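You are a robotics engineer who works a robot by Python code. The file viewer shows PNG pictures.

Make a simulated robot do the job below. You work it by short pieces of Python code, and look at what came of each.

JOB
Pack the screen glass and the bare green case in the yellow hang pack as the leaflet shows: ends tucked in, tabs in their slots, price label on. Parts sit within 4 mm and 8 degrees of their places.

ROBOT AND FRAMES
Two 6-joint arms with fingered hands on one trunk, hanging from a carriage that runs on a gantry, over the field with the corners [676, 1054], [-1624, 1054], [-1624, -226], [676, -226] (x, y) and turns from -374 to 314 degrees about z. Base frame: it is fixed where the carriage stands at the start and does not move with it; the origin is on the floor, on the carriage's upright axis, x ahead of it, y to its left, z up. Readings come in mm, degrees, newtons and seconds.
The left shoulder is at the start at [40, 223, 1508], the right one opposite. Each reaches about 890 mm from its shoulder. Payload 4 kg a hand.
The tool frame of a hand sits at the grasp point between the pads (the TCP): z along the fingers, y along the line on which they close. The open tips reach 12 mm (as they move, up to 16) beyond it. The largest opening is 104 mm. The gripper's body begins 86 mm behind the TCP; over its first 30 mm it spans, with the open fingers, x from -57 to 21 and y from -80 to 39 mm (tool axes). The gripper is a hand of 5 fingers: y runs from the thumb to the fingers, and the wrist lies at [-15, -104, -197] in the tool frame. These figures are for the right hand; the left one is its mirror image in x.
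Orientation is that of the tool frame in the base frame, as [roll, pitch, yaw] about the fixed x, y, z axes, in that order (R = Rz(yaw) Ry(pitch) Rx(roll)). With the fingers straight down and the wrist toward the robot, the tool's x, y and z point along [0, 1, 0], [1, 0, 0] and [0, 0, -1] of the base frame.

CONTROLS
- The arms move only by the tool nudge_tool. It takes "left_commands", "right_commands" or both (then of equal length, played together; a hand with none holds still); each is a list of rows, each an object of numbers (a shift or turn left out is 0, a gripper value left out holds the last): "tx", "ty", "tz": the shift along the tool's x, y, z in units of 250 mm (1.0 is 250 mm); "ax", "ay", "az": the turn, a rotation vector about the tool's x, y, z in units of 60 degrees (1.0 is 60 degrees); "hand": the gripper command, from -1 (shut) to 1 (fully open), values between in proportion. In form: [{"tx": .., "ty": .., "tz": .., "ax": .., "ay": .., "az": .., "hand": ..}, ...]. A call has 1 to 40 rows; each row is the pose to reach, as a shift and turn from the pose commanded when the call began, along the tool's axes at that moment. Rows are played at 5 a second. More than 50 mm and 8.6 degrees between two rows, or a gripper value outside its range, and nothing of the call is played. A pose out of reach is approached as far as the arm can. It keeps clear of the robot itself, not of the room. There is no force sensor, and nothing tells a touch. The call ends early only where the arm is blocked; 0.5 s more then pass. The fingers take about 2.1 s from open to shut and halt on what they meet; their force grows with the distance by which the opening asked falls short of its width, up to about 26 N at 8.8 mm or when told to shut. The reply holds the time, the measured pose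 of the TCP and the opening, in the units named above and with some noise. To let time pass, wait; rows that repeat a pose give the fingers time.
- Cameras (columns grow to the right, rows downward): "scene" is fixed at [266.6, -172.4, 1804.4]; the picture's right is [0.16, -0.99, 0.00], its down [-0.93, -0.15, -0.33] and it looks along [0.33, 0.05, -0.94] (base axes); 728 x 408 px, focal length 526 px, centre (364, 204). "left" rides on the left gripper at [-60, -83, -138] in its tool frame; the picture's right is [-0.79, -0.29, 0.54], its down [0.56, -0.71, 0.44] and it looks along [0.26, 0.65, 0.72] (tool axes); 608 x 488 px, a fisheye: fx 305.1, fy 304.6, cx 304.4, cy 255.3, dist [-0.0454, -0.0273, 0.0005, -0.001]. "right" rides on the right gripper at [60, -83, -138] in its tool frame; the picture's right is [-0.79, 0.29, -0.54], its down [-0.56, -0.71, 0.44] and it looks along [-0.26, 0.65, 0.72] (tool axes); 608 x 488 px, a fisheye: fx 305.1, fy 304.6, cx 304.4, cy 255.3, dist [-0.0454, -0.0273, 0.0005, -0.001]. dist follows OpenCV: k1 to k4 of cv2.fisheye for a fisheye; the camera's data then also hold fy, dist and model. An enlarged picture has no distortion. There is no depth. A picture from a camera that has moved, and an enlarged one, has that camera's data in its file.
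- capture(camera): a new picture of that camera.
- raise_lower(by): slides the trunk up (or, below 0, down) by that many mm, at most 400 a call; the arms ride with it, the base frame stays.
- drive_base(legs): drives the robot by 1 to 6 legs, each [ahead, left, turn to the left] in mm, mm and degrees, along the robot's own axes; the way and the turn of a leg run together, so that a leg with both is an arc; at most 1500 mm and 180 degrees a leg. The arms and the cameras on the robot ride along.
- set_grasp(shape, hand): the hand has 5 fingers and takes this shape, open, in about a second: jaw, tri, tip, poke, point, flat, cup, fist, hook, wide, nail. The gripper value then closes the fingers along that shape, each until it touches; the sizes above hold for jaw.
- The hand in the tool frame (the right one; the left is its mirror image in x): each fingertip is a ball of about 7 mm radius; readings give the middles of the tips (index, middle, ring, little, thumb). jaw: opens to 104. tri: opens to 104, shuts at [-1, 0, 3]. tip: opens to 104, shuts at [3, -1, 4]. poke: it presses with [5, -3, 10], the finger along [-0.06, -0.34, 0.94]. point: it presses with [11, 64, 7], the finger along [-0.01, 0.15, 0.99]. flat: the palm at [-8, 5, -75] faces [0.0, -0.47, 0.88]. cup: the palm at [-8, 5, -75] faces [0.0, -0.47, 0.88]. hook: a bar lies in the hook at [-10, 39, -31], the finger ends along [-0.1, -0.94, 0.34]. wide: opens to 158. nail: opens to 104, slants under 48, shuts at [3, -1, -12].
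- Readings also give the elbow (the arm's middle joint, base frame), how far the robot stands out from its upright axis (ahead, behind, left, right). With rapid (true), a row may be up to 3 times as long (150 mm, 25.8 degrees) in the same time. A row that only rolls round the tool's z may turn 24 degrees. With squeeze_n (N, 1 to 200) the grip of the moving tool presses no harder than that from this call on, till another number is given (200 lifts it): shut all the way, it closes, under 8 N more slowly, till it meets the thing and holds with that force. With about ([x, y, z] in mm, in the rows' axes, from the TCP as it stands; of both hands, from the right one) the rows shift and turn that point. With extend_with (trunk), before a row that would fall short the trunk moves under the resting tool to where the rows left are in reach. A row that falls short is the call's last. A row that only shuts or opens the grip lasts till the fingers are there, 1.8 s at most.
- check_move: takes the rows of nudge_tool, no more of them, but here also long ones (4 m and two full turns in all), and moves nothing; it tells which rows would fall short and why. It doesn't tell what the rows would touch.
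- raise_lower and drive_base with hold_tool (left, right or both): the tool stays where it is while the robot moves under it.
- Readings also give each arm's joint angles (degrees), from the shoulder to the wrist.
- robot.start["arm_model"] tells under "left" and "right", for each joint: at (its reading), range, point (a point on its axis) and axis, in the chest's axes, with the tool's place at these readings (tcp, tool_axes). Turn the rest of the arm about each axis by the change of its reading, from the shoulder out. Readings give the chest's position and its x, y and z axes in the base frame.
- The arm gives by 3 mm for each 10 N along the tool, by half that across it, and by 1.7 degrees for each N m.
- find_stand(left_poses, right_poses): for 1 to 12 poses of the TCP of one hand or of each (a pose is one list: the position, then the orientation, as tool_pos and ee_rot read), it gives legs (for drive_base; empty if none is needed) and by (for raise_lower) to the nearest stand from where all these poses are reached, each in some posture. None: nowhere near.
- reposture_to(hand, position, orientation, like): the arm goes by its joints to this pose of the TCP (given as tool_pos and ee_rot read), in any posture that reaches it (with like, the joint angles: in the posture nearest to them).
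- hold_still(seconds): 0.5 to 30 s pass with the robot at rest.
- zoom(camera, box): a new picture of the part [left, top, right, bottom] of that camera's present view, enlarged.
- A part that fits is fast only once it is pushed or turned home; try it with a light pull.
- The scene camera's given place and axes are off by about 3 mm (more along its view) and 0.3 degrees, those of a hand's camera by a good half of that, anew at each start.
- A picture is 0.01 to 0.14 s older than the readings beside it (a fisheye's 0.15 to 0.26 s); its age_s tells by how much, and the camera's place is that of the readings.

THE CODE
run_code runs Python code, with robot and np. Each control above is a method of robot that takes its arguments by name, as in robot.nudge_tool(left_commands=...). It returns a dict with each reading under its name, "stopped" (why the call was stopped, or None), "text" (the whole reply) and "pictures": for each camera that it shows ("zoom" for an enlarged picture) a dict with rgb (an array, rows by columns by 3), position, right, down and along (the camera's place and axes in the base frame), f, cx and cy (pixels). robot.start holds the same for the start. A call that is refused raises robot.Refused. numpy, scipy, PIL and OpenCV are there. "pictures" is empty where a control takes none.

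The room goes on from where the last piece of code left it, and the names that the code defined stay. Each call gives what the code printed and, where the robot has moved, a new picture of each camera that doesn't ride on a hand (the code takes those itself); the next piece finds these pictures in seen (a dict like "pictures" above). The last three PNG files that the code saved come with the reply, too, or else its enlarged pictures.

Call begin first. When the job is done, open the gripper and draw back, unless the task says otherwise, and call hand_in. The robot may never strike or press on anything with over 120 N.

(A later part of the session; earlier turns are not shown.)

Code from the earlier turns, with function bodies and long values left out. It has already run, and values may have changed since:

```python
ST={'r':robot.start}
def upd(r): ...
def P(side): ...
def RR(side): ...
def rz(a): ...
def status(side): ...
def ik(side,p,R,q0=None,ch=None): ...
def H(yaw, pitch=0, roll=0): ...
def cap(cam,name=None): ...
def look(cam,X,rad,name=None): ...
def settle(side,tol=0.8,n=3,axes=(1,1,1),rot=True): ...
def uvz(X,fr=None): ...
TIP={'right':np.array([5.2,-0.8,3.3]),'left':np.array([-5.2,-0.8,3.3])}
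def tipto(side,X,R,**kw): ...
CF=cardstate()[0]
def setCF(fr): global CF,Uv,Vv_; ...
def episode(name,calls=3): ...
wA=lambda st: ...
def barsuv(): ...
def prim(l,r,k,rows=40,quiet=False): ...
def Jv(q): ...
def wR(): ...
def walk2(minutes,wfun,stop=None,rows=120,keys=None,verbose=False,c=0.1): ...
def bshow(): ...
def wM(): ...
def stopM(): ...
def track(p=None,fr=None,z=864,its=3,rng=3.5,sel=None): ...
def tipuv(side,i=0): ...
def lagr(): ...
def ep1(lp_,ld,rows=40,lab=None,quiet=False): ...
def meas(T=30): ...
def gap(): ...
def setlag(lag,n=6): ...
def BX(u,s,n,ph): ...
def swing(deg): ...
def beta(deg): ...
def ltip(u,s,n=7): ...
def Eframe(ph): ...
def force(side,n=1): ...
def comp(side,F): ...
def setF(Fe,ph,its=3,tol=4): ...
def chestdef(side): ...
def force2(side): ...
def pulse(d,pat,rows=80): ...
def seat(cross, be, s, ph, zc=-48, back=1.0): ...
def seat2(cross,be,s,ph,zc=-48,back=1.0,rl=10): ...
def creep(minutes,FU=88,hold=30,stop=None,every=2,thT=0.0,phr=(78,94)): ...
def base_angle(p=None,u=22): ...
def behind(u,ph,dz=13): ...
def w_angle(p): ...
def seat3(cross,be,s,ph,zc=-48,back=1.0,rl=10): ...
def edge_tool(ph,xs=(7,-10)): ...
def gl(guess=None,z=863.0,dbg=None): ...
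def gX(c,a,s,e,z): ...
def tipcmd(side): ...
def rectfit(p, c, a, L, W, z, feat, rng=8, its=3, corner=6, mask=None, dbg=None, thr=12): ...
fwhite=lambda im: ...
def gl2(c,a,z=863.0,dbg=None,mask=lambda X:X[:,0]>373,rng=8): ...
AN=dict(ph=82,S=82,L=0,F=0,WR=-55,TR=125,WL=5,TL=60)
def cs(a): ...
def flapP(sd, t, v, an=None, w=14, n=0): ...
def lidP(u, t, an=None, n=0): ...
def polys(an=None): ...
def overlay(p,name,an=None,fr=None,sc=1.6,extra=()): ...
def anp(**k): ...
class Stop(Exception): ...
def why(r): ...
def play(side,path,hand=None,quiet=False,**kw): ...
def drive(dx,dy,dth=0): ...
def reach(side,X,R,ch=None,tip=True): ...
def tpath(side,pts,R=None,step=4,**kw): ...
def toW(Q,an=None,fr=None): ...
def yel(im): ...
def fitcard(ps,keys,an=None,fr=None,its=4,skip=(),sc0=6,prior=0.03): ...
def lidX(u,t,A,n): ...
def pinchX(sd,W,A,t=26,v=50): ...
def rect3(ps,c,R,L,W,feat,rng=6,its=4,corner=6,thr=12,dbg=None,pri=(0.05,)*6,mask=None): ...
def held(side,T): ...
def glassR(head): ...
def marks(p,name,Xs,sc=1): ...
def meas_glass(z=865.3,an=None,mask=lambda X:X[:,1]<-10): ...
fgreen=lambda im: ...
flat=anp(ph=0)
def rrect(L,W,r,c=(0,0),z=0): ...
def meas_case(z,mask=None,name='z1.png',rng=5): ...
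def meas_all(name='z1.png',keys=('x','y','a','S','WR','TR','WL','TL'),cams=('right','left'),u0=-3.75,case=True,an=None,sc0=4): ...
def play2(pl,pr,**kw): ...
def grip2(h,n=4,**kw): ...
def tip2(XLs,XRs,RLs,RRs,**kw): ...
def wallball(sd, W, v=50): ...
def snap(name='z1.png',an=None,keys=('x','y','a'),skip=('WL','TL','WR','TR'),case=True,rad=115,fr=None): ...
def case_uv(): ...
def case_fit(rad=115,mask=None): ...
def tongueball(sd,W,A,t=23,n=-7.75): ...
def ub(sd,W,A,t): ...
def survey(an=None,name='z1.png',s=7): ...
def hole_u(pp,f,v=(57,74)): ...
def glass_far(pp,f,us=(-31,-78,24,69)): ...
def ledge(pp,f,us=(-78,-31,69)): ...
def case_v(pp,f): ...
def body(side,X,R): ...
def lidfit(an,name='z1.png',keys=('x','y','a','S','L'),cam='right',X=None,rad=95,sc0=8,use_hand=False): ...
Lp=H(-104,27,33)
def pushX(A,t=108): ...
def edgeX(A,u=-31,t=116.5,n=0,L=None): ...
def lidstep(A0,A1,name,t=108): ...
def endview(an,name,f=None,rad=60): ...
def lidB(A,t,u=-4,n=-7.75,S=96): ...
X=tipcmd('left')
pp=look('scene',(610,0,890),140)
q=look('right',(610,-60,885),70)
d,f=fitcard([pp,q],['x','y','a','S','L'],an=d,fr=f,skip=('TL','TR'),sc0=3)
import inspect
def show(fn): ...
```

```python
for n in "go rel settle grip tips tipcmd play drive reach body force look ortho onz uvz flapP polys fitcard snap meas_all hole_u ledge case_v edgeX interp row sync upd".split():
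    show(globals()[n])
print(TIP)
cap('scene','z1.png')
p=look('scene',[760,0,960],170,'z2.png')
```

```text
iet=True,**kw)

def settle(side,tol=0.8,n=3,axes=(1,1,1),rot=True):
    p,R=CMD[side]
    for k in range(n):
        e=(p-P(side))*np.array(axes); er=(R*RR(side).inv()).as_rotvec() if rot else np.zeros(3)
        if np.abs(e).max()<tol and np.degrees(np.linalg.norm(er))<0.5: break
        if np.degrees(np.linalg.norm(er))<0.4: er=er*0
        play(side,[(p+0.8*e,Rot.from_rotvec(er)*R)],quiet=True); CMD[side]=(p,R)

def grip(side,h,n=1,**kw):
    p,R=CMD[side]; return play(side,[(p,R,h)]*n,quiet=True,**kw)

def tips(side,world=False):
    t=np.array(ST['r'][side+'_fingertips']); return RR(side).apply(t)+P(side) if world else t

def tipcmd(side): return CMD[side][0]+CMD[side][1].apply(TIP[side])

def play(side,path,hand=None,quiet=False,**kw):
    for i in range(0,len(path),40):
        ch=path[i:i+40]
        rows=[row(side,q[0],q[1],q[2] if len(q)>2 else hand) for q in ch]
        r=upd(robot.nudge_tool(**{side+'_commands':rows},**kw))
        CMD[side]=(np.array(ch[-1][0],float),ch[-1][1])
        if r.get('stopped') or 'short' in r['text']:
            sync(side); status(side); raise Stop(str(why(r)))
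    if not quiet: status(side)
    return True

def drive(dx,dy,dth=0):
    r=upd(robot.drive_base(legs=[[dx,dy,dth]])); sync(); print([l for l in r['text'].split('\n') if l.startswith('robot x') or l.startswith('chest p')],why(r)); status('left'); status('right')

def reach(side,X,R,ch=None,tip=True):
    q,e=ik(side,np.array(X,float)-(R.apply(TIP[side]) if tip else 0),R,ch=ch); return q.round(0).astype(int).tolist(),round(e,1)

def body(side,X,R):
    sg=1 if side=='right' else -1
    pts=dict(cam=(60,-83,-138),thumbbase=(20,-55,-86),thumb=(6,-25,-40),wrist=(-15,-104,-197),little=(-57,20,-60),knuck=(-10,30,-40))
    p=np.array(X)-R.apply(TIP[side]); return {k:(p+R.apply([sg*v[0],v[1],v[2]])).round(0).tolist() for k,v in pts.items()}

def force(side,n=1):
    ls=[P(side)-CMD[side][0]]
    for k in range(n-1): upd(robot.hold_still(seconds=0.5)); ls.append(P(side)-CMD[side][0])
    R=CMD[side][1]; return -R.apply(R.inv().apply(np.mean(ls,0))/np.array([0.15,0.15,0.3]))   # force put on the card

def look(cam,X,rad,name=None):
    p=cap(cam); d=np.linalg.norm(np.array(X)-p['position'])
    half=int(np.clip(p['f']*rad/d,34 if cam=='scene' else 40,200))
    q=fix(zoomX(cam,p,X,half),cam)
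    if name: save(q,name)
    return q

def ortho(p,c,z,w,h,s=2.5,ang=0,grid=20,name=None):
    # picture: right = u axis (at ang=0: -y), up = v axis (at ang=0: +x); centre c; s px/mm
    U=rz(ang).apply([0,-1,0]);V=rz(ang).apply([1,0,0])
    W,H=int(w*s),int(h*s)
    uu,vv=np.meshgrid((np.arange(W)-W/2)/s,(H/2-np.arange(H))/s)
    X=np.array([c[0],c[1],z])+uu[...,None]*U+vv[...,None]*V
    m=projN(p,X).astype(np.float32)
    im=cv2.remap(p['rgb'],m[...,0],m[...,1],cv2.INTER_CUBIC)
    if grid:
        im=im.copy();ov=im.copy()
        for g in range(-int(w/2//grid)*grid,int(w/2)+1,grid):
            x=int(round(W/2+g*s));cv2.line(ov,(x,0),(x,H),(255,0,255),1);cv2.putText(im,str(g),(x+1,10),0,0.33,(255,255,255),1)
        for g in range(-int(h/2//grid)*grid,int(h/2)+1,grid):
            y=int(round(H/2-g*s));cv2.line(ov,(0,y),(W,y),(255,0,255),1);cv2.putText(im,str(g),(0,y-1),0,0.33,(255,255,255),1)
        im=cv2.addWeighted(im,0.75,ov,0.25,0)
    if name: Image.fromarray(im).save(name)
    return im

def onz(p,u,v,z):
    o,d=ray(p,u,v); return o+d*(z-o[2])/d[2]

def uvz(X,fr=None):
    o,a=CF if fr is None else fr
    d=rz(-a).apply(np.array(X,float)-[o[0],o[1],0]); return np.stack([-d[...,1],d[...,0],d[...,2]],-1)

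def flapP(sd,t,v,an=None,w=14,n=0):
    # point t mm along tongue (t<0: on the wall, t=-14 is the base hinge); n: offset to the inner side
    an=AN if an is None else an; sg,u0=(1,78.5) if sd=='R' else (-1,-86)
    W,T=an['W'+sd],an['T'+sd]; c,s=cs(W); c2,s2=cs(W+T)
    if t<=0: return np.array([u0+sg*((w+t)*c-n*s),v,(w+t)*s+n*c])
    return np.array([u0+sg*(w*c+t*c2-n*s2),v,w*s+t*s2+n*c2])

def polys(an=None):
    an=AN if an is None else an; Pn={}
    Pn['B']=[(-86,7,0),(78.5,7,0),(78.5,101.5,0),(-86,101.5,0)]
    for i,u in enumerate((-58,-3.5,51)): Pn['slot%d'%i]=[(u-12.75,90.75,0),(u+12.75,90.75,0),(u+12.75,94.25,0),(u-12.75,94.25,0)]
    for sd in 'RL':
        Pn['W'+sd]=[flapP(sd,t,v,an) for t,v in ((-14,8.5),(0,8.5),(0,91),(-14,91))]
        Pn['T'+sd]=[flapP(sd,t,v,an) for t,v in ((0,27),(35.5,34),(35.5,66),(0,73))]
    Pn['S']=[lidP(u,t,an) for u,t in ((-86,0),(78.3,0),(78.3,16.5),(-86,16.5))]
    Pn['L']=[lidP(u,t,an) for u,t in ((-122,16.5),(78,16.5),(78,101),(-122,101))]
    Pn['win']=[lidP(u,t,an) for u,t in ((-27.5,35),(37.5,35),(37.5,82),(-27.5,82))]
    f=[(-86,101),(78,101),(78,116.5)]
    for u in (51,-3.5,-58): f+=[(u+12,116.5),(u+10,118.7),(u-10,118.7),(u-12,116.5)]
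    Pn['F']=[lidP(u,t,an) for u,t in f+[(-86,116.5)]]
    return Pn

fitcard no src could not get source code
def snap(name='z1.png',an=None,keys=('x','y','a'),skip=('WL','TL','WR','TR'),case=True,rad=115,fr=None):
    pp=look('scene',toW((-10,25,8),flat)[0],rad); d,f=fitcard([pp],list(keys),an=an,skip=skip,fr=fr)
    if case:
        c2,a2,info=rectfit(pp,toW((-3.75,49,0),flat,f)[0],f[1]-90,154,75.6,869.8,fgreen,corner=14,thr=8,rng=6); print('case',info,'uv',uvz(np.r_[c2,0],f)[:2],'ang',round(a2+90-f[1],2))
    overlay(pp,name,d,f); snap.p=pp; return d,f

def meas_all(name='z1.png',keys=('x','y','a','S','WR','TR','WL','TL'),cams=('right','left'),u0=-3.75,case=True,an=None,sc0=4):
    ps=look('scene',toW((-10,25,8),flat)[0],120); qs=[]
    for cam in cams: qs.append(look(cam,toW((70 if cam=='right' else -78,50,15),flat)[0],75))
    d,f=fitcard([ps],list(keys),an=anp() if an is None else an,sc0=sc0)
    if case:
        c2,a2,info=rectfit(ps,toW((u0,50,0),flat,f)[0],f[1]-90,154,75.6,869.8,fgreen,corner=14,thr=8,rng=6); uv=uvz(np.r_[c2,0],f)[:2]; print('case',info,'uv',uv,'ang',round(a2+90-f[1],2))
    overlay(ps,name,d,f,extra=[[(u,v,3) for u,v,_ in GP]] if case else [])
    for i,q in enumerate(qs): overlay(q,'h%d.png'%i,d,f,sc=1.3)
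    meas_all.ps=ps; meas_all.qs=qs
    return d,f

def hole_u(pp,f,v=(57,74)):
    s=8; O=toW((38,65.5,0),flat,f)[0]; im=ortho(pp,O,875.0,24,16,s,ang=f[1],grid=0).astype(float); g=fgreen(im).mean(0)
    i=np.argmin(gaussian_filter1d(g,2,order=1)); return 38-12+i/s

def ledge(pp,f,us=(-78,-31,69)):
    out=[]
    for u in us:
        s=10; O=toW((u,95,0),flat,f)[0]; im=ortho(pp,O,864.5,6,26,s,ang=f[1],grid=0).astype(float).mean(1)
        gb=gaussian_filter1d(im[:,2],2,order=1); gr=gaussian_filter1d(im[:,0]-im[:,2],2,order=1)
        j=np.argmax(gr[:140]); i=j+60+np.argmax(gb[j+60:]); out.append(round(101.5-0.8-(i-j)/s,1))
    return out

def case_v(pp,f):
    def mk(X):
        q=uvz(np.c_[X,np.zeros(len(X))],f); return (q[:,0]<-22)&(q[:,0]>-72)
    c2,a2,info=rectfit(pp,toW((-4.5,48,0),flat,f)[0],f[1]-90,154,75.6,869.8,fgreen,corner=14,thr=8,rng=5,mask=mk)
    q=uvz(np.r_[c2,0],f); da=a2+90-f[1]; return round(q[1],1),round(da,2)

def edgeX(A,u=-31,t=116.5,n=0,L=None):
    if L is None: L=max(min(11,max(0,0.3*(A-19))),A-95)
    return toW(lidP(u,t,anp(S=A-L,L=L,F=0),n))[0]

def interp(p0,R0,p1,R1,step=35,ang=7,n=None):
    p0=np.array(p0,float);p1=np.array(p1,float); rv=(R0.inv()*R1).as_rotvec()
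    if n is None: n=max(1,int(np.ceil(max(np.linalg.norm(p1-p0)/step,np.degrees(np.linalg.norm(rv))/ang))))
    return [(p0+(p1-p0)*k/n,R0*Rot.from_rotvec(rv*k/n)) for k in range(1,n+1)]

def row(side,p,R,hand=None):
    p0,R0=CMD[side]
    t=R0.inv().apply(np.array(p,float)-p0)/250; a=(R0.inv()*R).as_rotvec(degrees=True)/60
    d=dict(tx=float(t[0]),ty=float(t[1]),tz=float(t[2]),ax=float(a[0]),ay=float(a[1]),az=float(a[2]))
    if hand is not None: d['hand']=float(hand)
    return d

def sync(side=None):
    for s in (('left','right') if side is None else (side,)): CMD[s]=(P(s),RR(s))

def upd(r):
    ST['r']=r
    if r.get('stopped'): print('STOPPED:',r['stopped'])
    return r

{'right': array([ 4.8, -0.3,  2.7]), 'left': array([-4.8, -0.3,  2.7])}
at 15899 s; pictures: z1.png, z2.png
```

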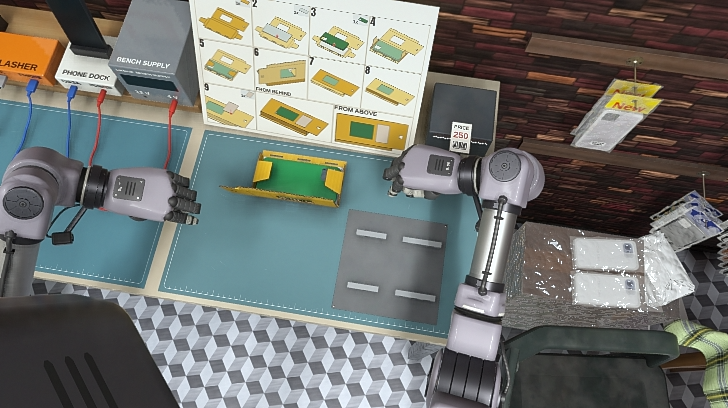

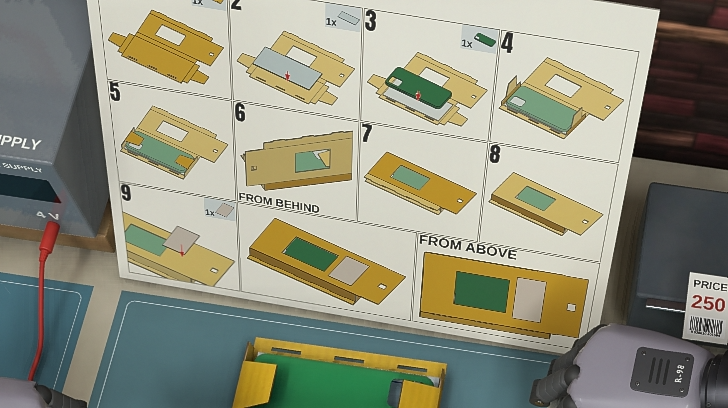

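```python
d,f=snap('z1.png',keys=('x','y','a','S','L'),case=False); print(f); setCF(f)
RH=H(90,30)
X=toW((62,55,0),flat)[0]; print(X)
for q in ([X[0],X[1],877],[560,-30,877],[520,40,877],[432,60,877]): print(reach('right',q,RH))
tipto('right',[X[0],X[1]-15,925],RH,step=20)
tpath('right',[[X[0],X[1],905]],RH,step=8); settle('right')
tpath('right',[[X[0],X[1],877.5]],RH,step=2.5)
print(force('right',2))
d,f=snap('z2.png',keys=('x','y','a','S','L'),case=False); print(f)
```

```text
fit [572.5  -1.5] 1.27 {'ph': 0.0, 'S': 70.2, 'L': 6.4, 'F': -0.9, 'WR': 87.0, 'TR': 57.0, 'WL': 76.0, 'TL': 74.0, 'tilt': 0.0} n 106 med 0.17
(array([572.5,  -1.5]), np.float64(1.2657490774705114))
[628.9 -62.3 861.5]
([47, -4, 0, 41, 64, -88, -91], 0.0)
([29, -9, 0, 73, 59, -93, -79], 0.0)
([22, -19, 0, 81, 49, -93, -77], 0.0)
([8, -23, 0, 96, 49, -99, -78], 20.0)
right pos [632.3 -78.6 925.6] rot [150.    0.1 179.7] w 0.2 err [-1.4 -0.2 -1.9] J [ 43.8  -2.4   0.   56.2  65.5 -93.4 -80.6] t 15900.7
right pos [633.4 -65.9 908. ] rot [150.    0.2 179.7] w 0.2 err [-0.3 -2.5  0.5] J [ 44.6  -3.8   0.   51.3  64.3 -90.8 -84.2] t 15901.9
right pos [633.7 -62.3 882.8] rot [149.8   0.3 179.6] w 0.2 err [0.  1.1 2.8] J [ 46.5  -3.9   0.   42.9  64.5 -87.9 -89.9] t 15906.3
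[ -0.7 -10.3 -13.1]
fit [572.8  -1.7] 1.5 {'ph': 0.0, 'S': 70.4, 'L': 6.2, 'F': -0.9, 'WR': 87.0, 'TR': 57.0, 'WL': 76.0, 'TL': 74.0, 'tilt': 0.0} n 92 med 0.15
(array([572.8,  -1.7]), np.float64(1.4999693709206072))
at 15907 s; pictures: scene, z1.png, z2.png
```

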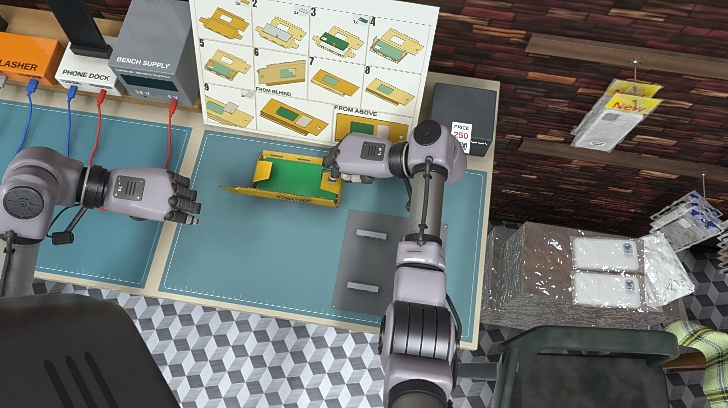

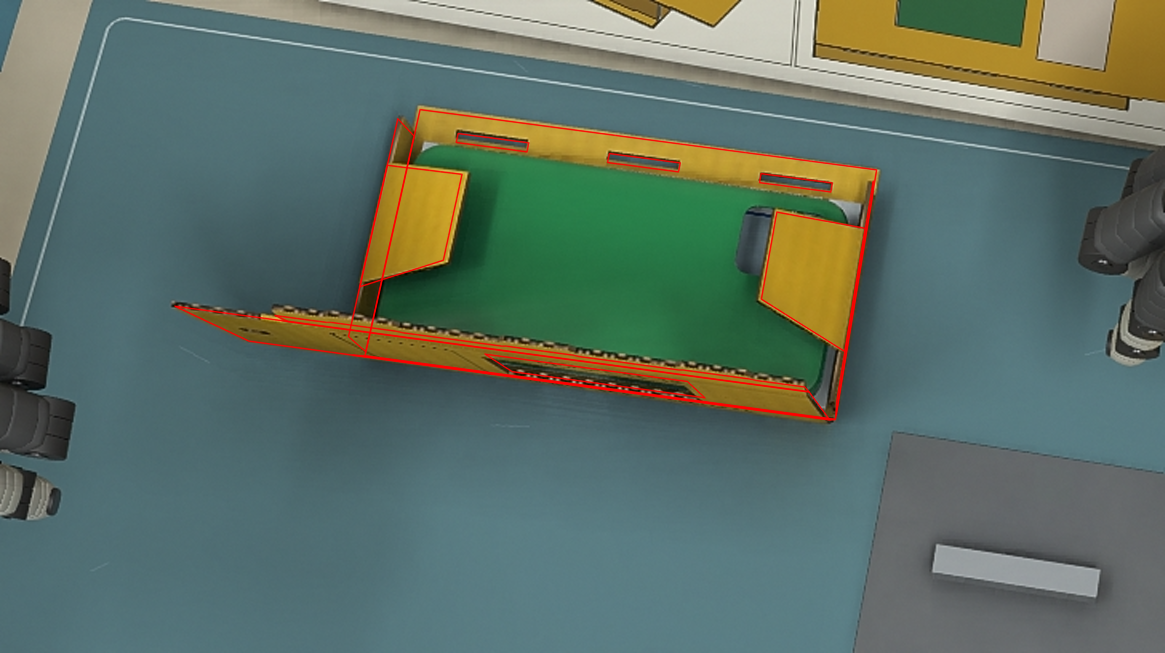

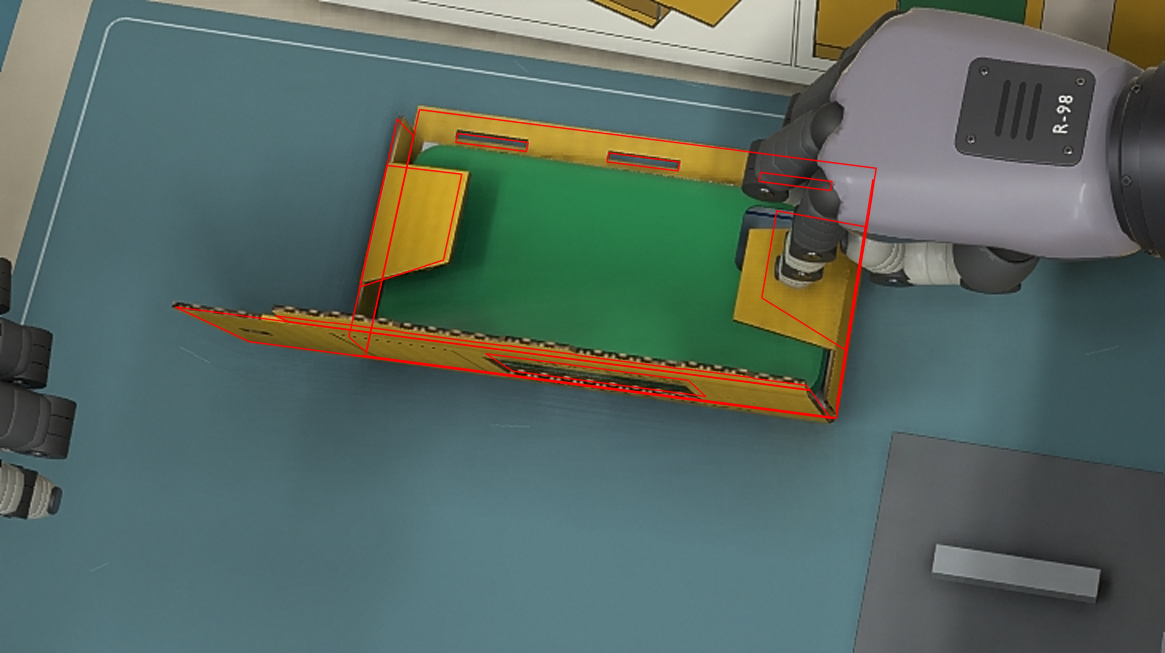

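```python
X=tipcmd('right')
tpath('right',[[X[0],X[1],879.0]],RH,step=1)
print(force('right',2))
tpath('right',[[X[0]-30,X[1]+4,879.0]],RH,step=1.5)
print(force('right',2))
SK=('WL','TL','WR','TR')
best=None
pp=look('scene',[600,10,875],135,'z1.png')
```

```text
right pos [633.8 -61.6 883.9] rot [149.8   0.2 179.7] w 0.2 err [0.1 1.8 2.4] J [ 46.5  -3.9   0.   43.1  64.5 -87.9 -89.7] t 15907.7
[ -1.  -14.9 -12.5]
right pos [603.4 -57.7 881.9] rot [149.9   0.4 179.5] w 0.2 err [-0.3  1.7  0.4] J [ 36.8  -4.8   0.   60.3  63.2 -91.2 -83.1] t 15912.9
[  2.  -10.5  -4.4]
at 15913 s; pictures: scene, z1.png
```

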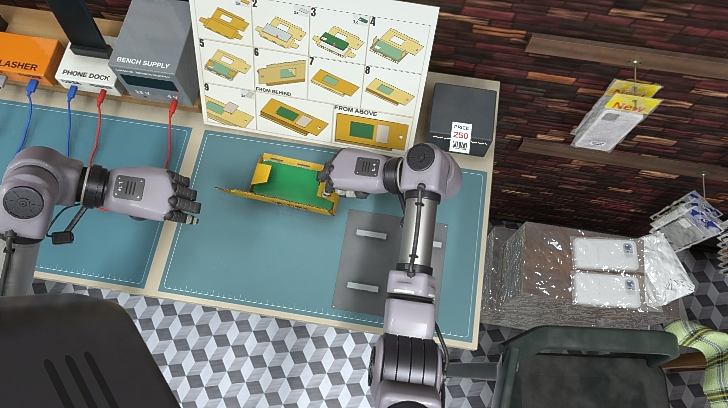

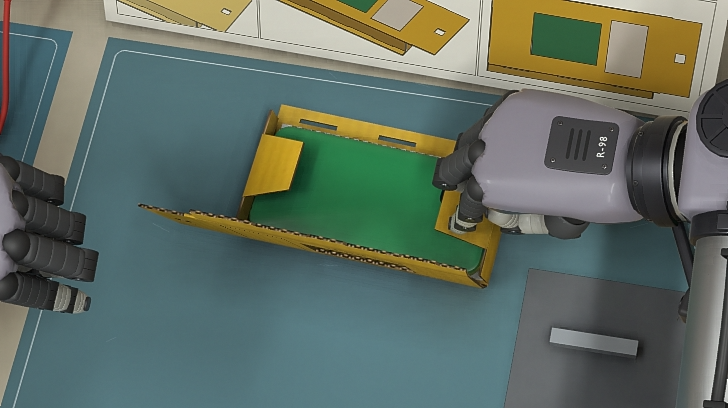

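```python
def tipnow(side): return P(side)+RR(side).apply(TIP[side])
def frame_from(X,u,v,a):
    o=np.array(X[:2])-rz(a).apply([v,-u,0])[:2]; return (o,a)
def track(a0,uv=(62,55),name='z1.png',side='right'):
    fr=frame_from(tipnow(side),*uv,a0)
    d,f=snap(name,keys=('x','y','a'),case=False,fr=fr,rad=150); setCF(f); print('tip uv',uvz(tipnow(side))); return d,f
AN.update(S=70,L=6.3)
d,f=track(-5.5)
X=tipcmd('right')
tpath('right',[[X[0]-40,X[1]+14,878.8]],RH,step=1.5)
print(force('right',2))
d,f=track(f[1]-10,name='z2.png')
```

```text
fit [561.4   3.4] -2.7 {'ph': 0.0, 'S': 70.0, 'L': 6.3, 'F': -0.9, 'WR': 87.0, 'TR': 57.0, 'WL': 76.0, 'TL': 74.0, 'tilt': 0.0} n 95 med 0.3
tip uv [ 58.2  40.  879.5]
right pos [562.6 -45.1 881.4] rot [150.1   0.3 179.6] w 0.2 err [-1.1  0.3  0.1] J [ 28.   -7.1   0.   74.4  60.9 -93.8 -78.2] t 15919.4
[ 7.  -2.1 -1. ]
fit [540.5  12.9] -5.22 {'ph': 0.0, 'S': 70.0, 'L': 6.3, 'F': -0.9, 'WR': 87.0, 'TR': 57.0, 'WL': 76.0, 'TL': 74.0, 'tilt': 0.0} n 82 med 0.48
tip uv [ 55.   22.5 878.9]
at 15920 s; pictures: scene, z1.png, z2.png
```

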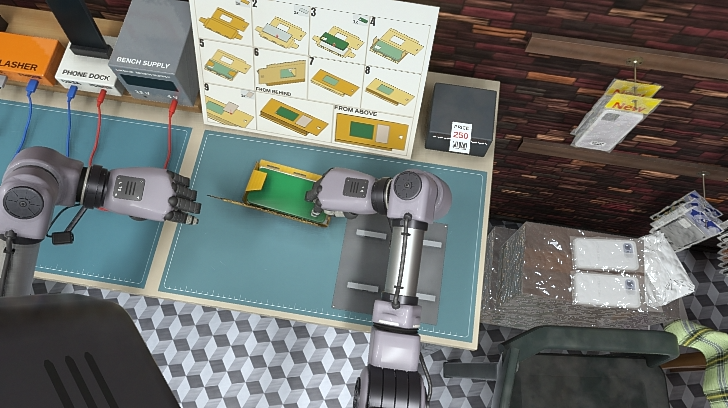

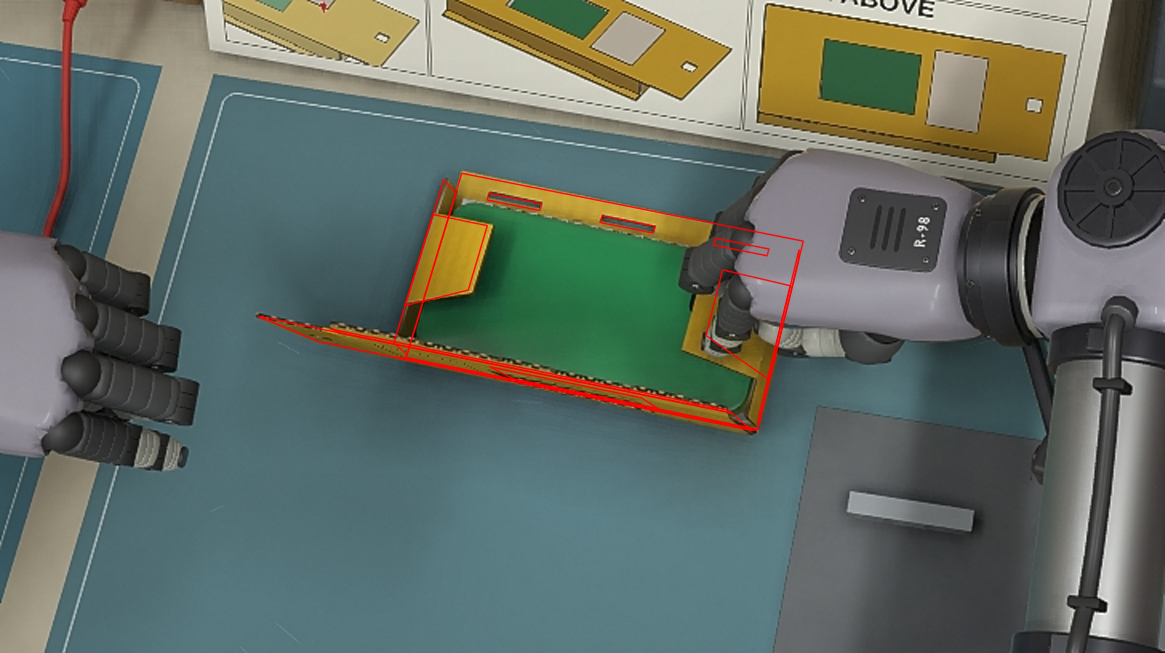

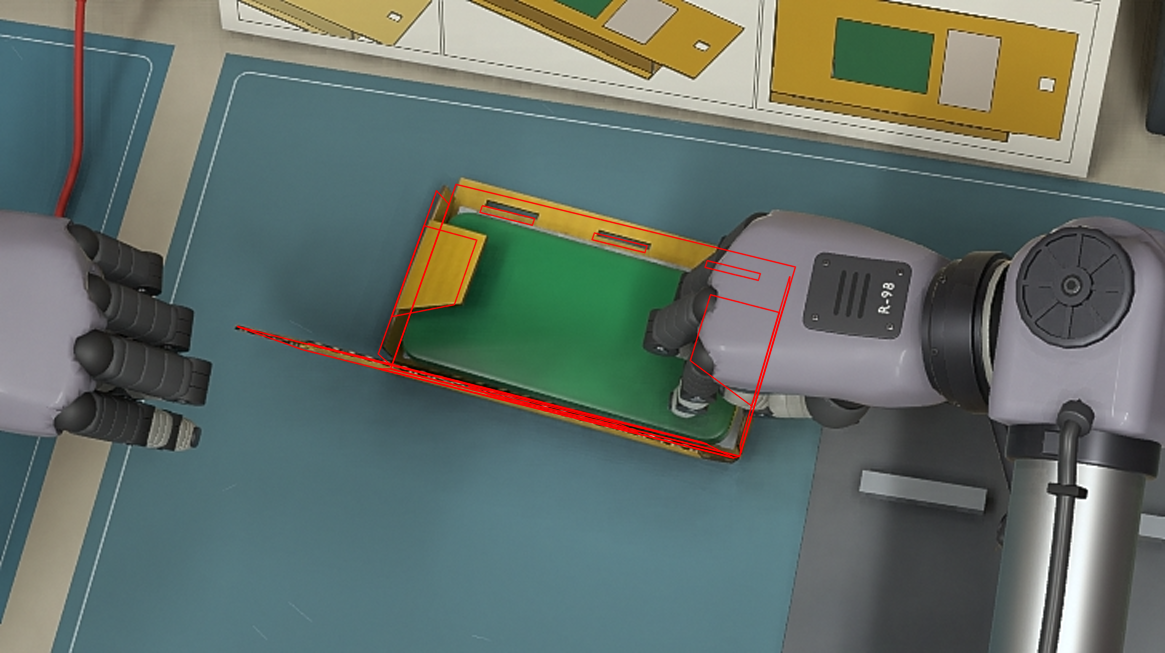

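```python
q=look('right',tipnow('right'),80,'z1.png')
X=tipcmd('right')
tpath('right',[[X[0],X[1],890],[X[0]+4,X[1]-6,915]],RH,step=2)
tpath('right',[[X[0]+15,X[1]-90,945]],RH,step=12)
d,f=snap('z2.png',keys=('x','y','a','S','L','WR','TR','WL','TL'),skip=(),case=True); setCF(f); AN.update(d)
d,f=survey(name='z3.png'); print(hole_u(survey.p,f),ledge(survey.p,f),case_v(survey.p,f))
```

```text
right pos [567.2 -49.6 917. ] rot [150.1   0.3 179.6] w 0.2 err [-0.5  1.8 -0.5] J [ 28.7  -6.7   0.   80.   61.8 -96.8 -72.8] t 15924.3
right pos [ 575.5 -134.3  947.6] rot [150.1   0.3 179.6] w 0.2 err [-3.2  1.1  0.1] J [  31.1    4.7    0.    81.7   73.5 -100.   -69.6] t 15926.4
fit [541.7  12.4] -6.36 {'ph': 0.0, 'S': 68.8, 'L': 5.9, 'F': -0.9, 'WR': 81.5, 'TR': 57.0, 'WL': 76.1, 'TL': 74.0, 'tilt': 0.0} n 133 med 0.24
case {'f': (19, -0.0), 'b': (0, None), 'l': (43, 0.0), 'r': (38, 0.0)} uv [ 0.8 45.1] ang -0.54
fit [541.8  12.5] -6.59 {'ph': 0.0, 'S': 68.0, 'L': 5.9, 'F': -0.9, 'WR': 81.5, 'TR': 57.0, 'WL': 76.1, 'TL': 74.0, 'tilt': 0.0} n 117 med 0.17
case v 45.1 ang -0.36
35.625 [np.float64(87.0), np.float64(86.8), np.float64(86.6)] (np.float64(44.8), np.float64(-0.86))
at 15926 s; pictures: scene, z1.png, z2.png, z3.png
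```

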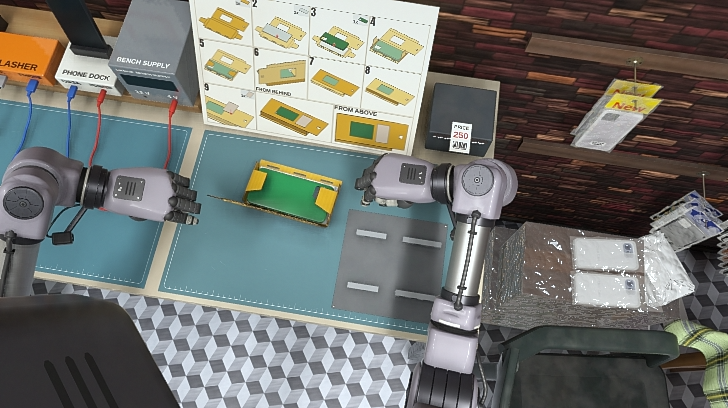

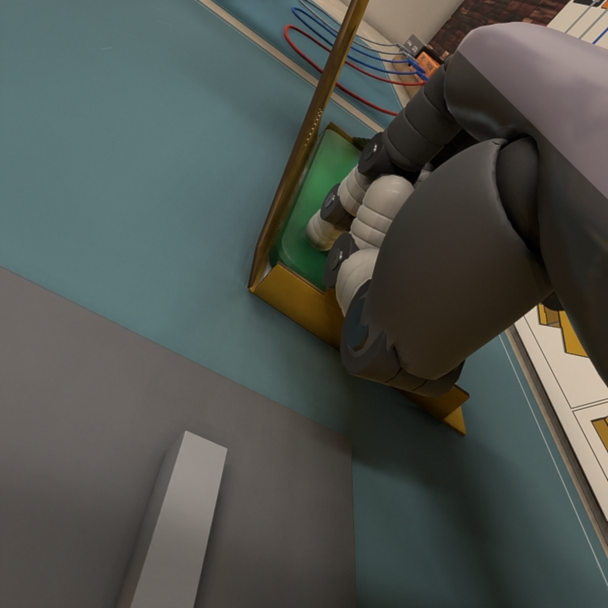

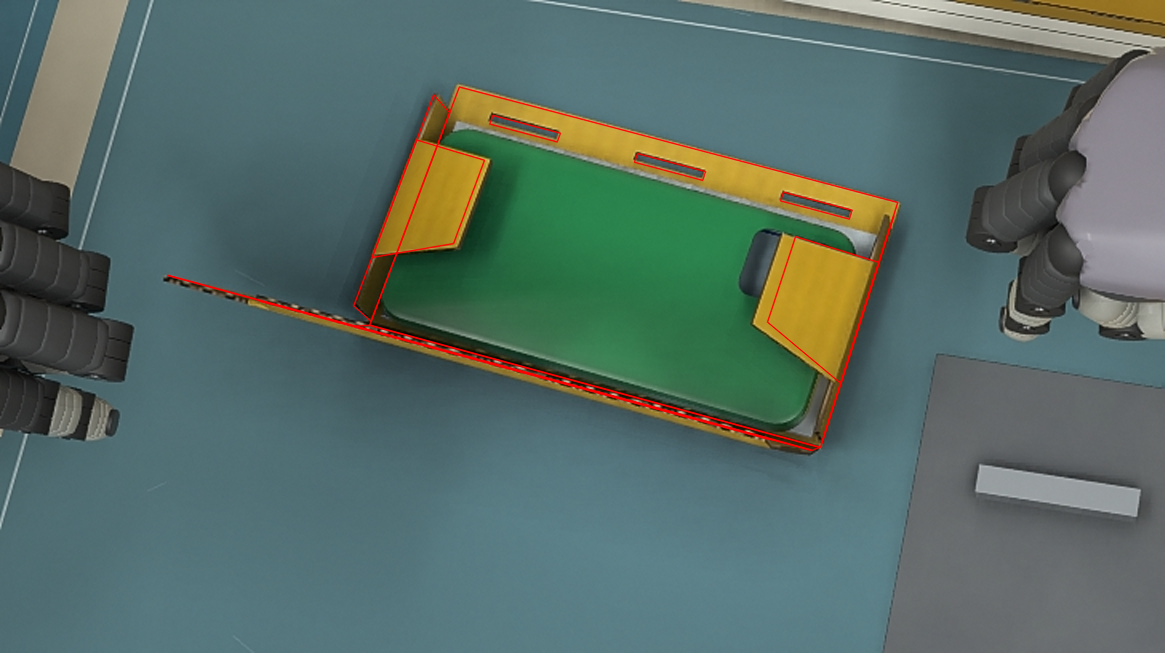

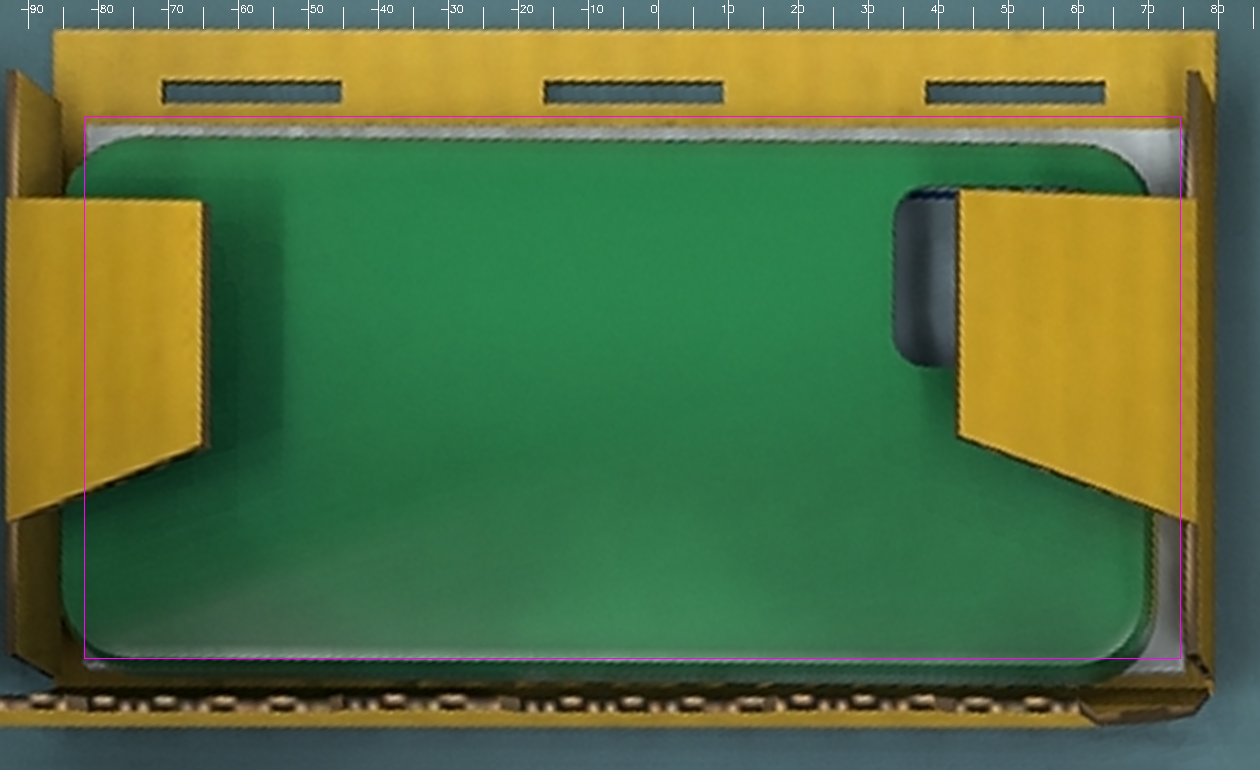

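```python
setCF(f); AN.update(S=68.5,TR=68)
RH=H(90,25)
tipto('right',[650,-160,945],RH,step=20)
drive(0,78,0)
X=toW((62,101.5+12,0),flat)[0]; print(X)
print(reach('right',[X[0],X[1],867.5],RH), reach('right',[472,-20,867.5],RH), body('right',[X[0],X[1],867.5],RH))
print(ST['r']['text'])
```

```text
right pos [ 652.3 -157.5  947.5] rot [ 154.8    0.2 -179.9] w 0.2 err [-2.5  3.4 -0.1] J [ 50.2   4.1   0.   50.5  65.8 -98.3 -82.4] t 15927.9
['robot x, y, heading: [34.5, 44.8, -1.3]', 'chest position: [34.0, 46.3, 1305.6]'] []
left pos [485.9 216.8 988.4] rot [154.7  -9.2   2. ] w 0.1 err [0. 0. 0.] J [ 11.2  27.6   0.  116.5  88.5 -88.7 -60.1] t 15929.4
right pos [653.2 -82.1 948.4] rot [154.9   0.3 179.9] w 0.2 err [0. 0. 0.] J [ 50.1   4.1   0.   50.8  65.7 -98.3 -82.3] t 15929.4
[647.4 -62.1 861.5]
([58, 2, 0, 21, 63, -87, -101], 4.0) ([12, -3, 0, 98, 61, -101, -72], 0.0) {'cam': [592.0, -197.0, 960.0], 'thumbbase': [632.0, -149.0, 925.0], 'thumb': [646.0, -103.0, 896.0], 'wrist': [667.0, -240.0, 1005.0], 'little': [709.0, -70.0, 933.0], 'knuck': [662.0, -53.0, 919.0]}
t: 15929.4
left_tool_pos: [485.9, 216.8, 988.4]
left_ee_rot: [154.7, -9.2, 2.0]
left_grip_width: 0.1
left_shape: poke
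left_fingertips: [[-4.6, -0.3, 2.6], [9.5, -4.0, -47.1], [25.5, -8.7, -55.3], [41.7, -10.2, -62.4], [-6.1, -3.0, -41.6]]
left_joint angles: [11.2, 27.6, 0.0, 116.5, 88.5, -88.7, -60.1]
left_elbow: [171.5, 427.1, 1014.1]
right_tool_pos: [653.2, -82.1, 948.4]
right_ee_rot: [154.9, 0.3, 179.9]
right_grip_width: 0.2
right_shape: poke
right_fingertips: [[5.5, -0.3, 3.2], [-10.5, -4.4, -47.3], [-26.4, -6.6, -54.9], [-41.4, -10.4, -61.7], [6.5, -3.7, -40.9]]
right_joint angles: [50.1, 4.1, 0.0, 50.8, 65.7, -98.3, -82.3]
right_elbow: [351.9, -209.1, 1109.2]
trunk travel left (down, up): [-479.0, 321.0]
robot x, y, heading: [34.5, 44.8, -1.3]
stands out: [684.0, 94.0, 453.0, 341.0]
chest position: [34.0, 46.3, 1305.6]
chest axes: [[0.9998, -0.0223, 0.0], [0.0223, 0.9998, -0.0002], [0.0, 0.0002, 1.0]]
at 15929 s; pictures: scene
```

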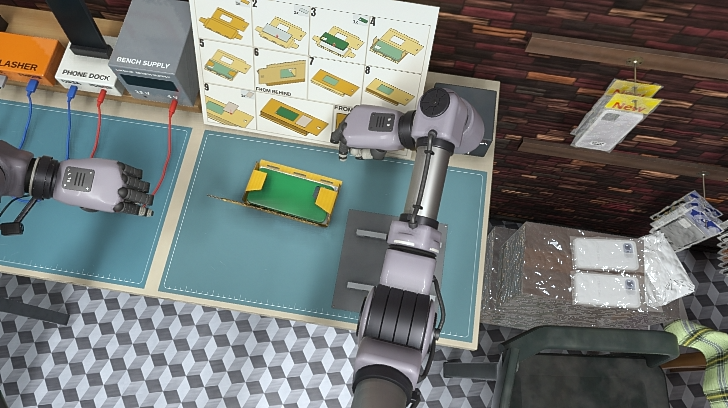

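```python
for r in (-12,12):
    R=H(90,25,r); print(r,reach('right',[647,-62,867.5],R), body('right',[647,-62,867.5],R))
for r in (-12,12):
    R=H(90,25,r); print(r,reach('right',[472,-20,867.5],R))
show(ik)
```

```text
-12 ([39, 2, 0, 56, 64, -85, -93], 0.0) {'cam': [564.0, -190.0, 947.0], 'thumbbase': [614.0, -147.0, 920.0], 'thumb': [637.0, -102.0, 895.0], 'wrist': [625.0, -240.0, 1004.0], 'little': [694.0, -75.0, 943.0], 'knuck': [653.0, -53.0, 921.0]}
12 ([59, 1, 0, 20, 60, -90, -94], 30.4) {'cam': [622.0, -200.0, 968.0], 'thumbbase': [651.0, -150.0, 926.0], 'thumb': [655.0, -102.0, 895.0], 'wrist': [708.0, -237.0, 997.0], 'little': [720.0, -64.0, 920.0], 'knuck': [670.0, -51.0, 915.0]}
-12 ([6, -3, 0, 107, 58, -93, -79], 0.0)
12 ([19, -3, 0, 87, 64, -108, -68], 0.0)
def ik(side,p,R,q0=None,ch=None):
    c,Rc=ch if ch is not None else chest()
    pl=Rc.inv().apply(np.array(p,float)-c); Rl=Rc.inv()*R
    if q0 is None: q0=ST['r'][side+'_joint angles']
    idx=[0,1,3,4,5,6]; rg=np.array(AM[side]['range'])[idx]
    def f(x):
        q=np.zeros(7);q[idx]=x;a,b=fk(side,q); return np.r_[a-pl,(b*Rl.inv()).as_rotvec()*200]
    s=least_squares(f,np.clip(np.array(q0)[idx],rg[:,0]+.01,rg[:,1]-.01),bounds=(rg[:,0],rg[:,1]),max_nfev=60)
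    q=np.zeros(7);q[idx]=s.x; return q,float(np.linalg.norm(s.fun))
at 15929 s; pictures: none, as the robot has not moved
```

```python
RH=H(90,25,-12)
X=toW((62,101.5+11,0),flat)[0]
tipto('right',[X[0],X[1],925],RH,step=15); tpath('right',[[X[0],X[1],875]],RH,step=8); settle('right')
tpath('right',[[X[0],X[1],867.3]],RH,step=2); print(tipnow('right'))
def arcpush(dth,cor=(-45,32),u=62,v=105.8,z=867.3,R=None,step=1.5,side='right'):
    C=toW((cor[0],cor[1],0),flat)[0]; X0=toW((u,v,0),flat)[0]
    pts=[np.r_[(C+rz(t).apply(X0-C))[:2],z] for t in np.linspace(0,dth,int(abs(dth)/5)+2)]
    tpath(side,pts,R,step=step)
    o=C+rz(dth).apply(np.r_[CF[0],0]-C*[1,1,0]); return (o[:2],CF[1]+dth)
fr=arcpush(-20,R=RH); print(fr)
d,f=snap('z1.png',keys=('x','y','a'),case=False,fr=fr,rad=140); print('tip uv',uvz(tipnow('right'),f))
```

```text
right pos [652.7 -66.1 928.2] rot [154.7  10.8 174.7] w 0.2 err [ 2.1 -2.8 -0.2] J [ 38.6   2.7   0.   68.   63.9 -90.3 -83.5] t 15930.3
right pos [649.4 -63.8 877.3] rot [154.6  10.6 174.8] w 0.2 err [-1.2 -0.5 -1.1] J [ 39.    2.3   0.   58.2  63.9 -86.  -91.8] t 15932.0
right pos [651.  -64.5 872.3] rot [154.6  10.6 174.8] w 0.2 err [ 0.4 -1.2  1.6] J [ 39.6   2.3   0.   56.1  64.  -85.4 -93.2] t 15934.6
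[646.9 -63.2 868.9]
right pos [603.  -76.7 872.1] rot [154.6  10.7 174.7] w 0.2 err [ 2.  -0.2  1.4] J [ 28.3   4.4   0.   74.8  65.8 -88.8 -86.5] t 15943.0
(array([530. ,  27.6]), np.float64(-26.589416407333648))
fit [529.9  18.4] -17.0 {'ph': 0.0, 'S': 68.5, 'L': 5.9, 'F': -0.9, 'WR': 81.5, 'TR': 68.0, 'WL': 76.1, 'TL': 74.0, 'tilt': 0.0} n 149 med 0.38
tip uv [ 69.6  93.4 868.7]
at 15943 s; pictures: scene, z1.png
```

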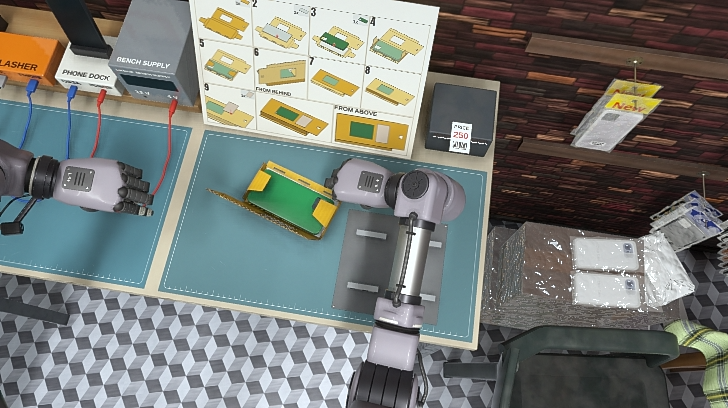

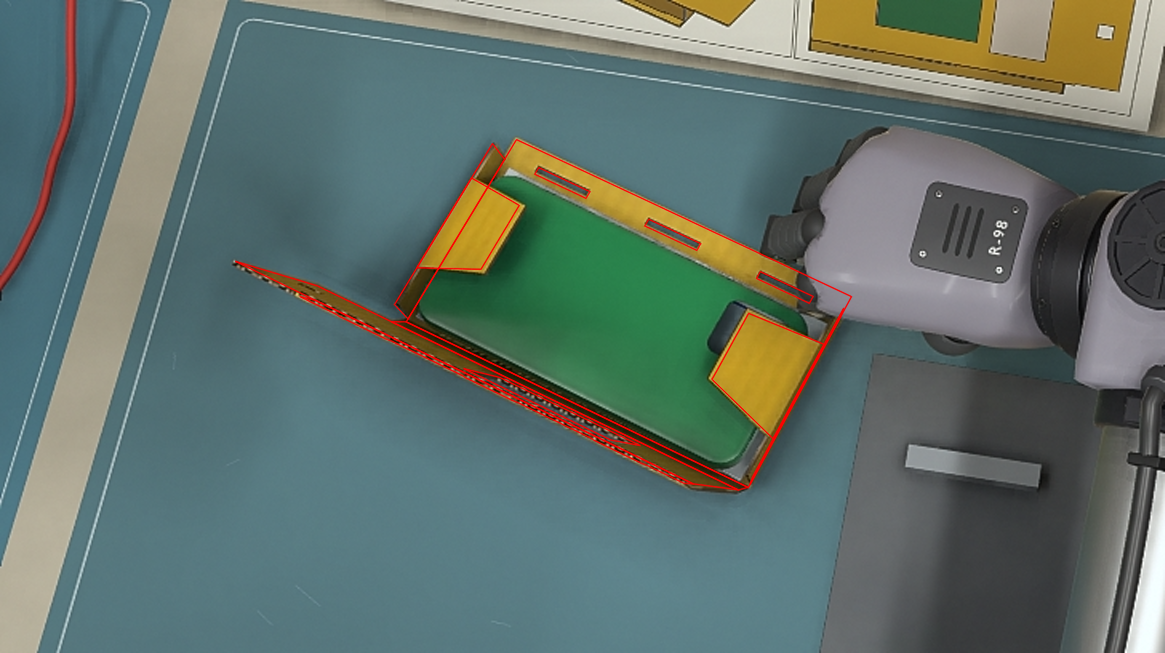

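```python
setCF(f)
tpath('right',[toW((69,97,12),flat)[0],toW((80,105,11),flat)[0]],RH,step=2); settle('right')
d,f=snap('z1.png',keys=('x','y','a','WR'),skip=('TL','TR'),case=False,rad=120); setCF(f)
fr=arcpush(-20,cor=(-40,42),u=80,v=98,z=872,R=RH); print(fr)
d,f=snap('z1.png',keys=('x','y','a'),case=False,fr=fr,rad=140); print('tip uv',uvz(tipnow('right'),f))
```

```text
right pos [610.7 -90.1 876.8] rot [154.6  10.7 174.7] w 0.2 err [-0.3 -0.1  0.9] J [ 30.3   6.    0.   72.4  67.3 -89.2 -87.2] t 15945.9
fit [529.7  18.2] -17.18 {'ph': 0.0, 'S': 68.5, 'L': 5.9, 'F': -0.9, 'WR': 78.9, 'TR': 68.0, 'WL': 76.1, 'TL': 74.0, 'tilt': 0.0} n 210 med 0.28
right pos [558.6 -87.1 875.7] rot [154.7  10.6 174.8] w 0.2 err [ 0.7 -0.4  0.3] J [ 20.    7.    0.   87.9  68.4 -90.3 -81.9] t 15954.7
(array([524. ,  37.5]), np.float64(-37.17756693163962))
fit [512.7  36.5] -31.39 {'ph': 0.0, 'S': 68.5, 'L': 5.9, 'F': -0.9, 'WR': 81.5, 'TR': 68.0, 'WL': 76.1, 'TL': 74.0, 'tilt': 0.0} n 170 med 0.55
tip uv [ 82.7  99.3 872.3]
at 15955 s; pictures: scene, z1.png
```

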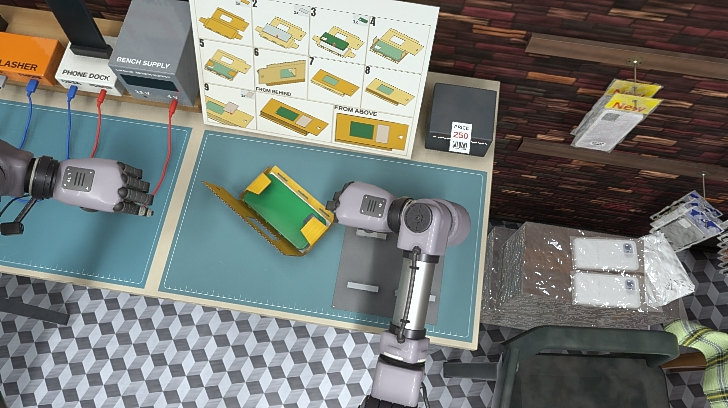

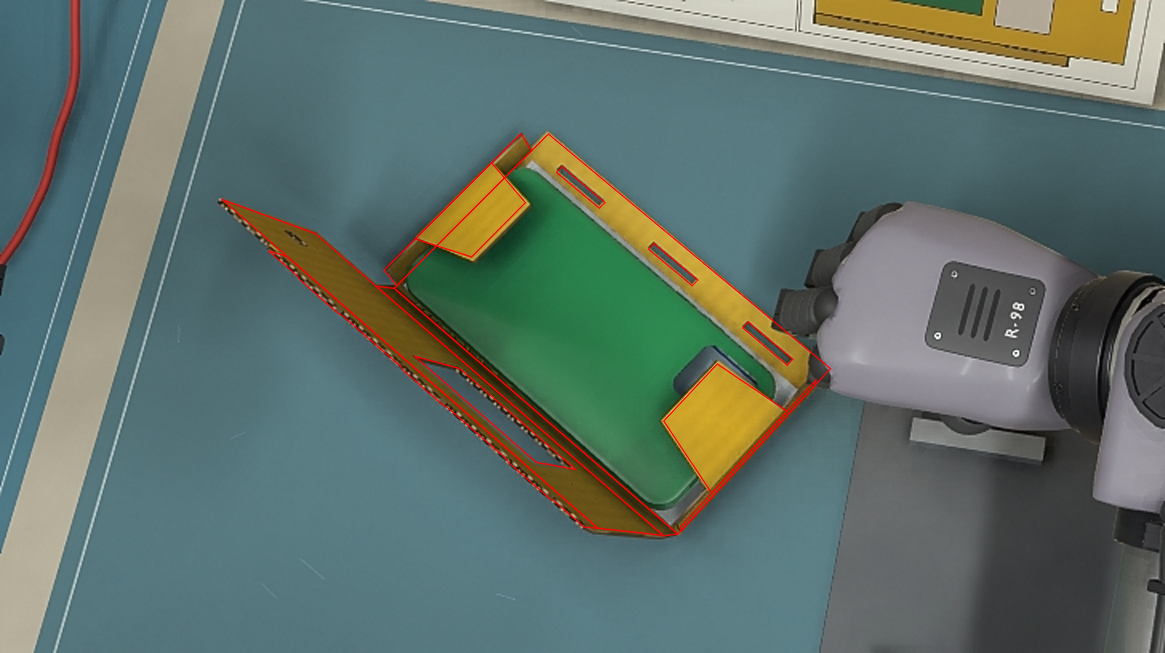

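```python
setCF(f)
for k in range(2):
    tpath('right',[toW((81,103,10.5),flat)[0],toW((79.6,101,10.5),flat)[0]],RH,step=2)
    fr=arcpush(-19,cor=(-88,39),u=79.6,v=98.5,z=872,R=RH)
    d,f=snap('z%d.png'%(k+1),keys=('x','y','a'),case=False,fr=fr,rad=140); q=uvz(tipnow('right'),f); print(fr,'tip uv',q)
    setCF(f)
    if abs(q[0]-80)>4 or abs(q[1]-98.5)>3: break
```

```text
right pos [563.7 -85.8 874.9] rot [154.7  10.6 174.8] w 0.2 err [ 2.1 -0.5 -0.5] J [ 20.8   6.6   0.   86.9  68.  -90.3 -82.1] t 15955.9
right pos [507.5 -61.4 876.7] rot [154.7  10.6 174.8] w 0.2 err [2.7 1.3 1.3] J [ 10.7   4.2   0.  101.1  65.7 -91.2 -78. ] t 15965.0
fit [498.1  64.7] -50.31 {'ph': 0.0, 'S': 68.5, 'L': 5.9, 'F': -0.9, 'WR': 81.5, 'TR': 68.0, 'WL': 76.1, 'TL': 74.0, 'tilt': 0.0} n 172 med 0.4
(array([499.2,  65.2]), np.float64(-50.38806647730157)) tip uv [ 75.7  99.4 873.3]
at 15965 s; pictures: scene, z1.png
```

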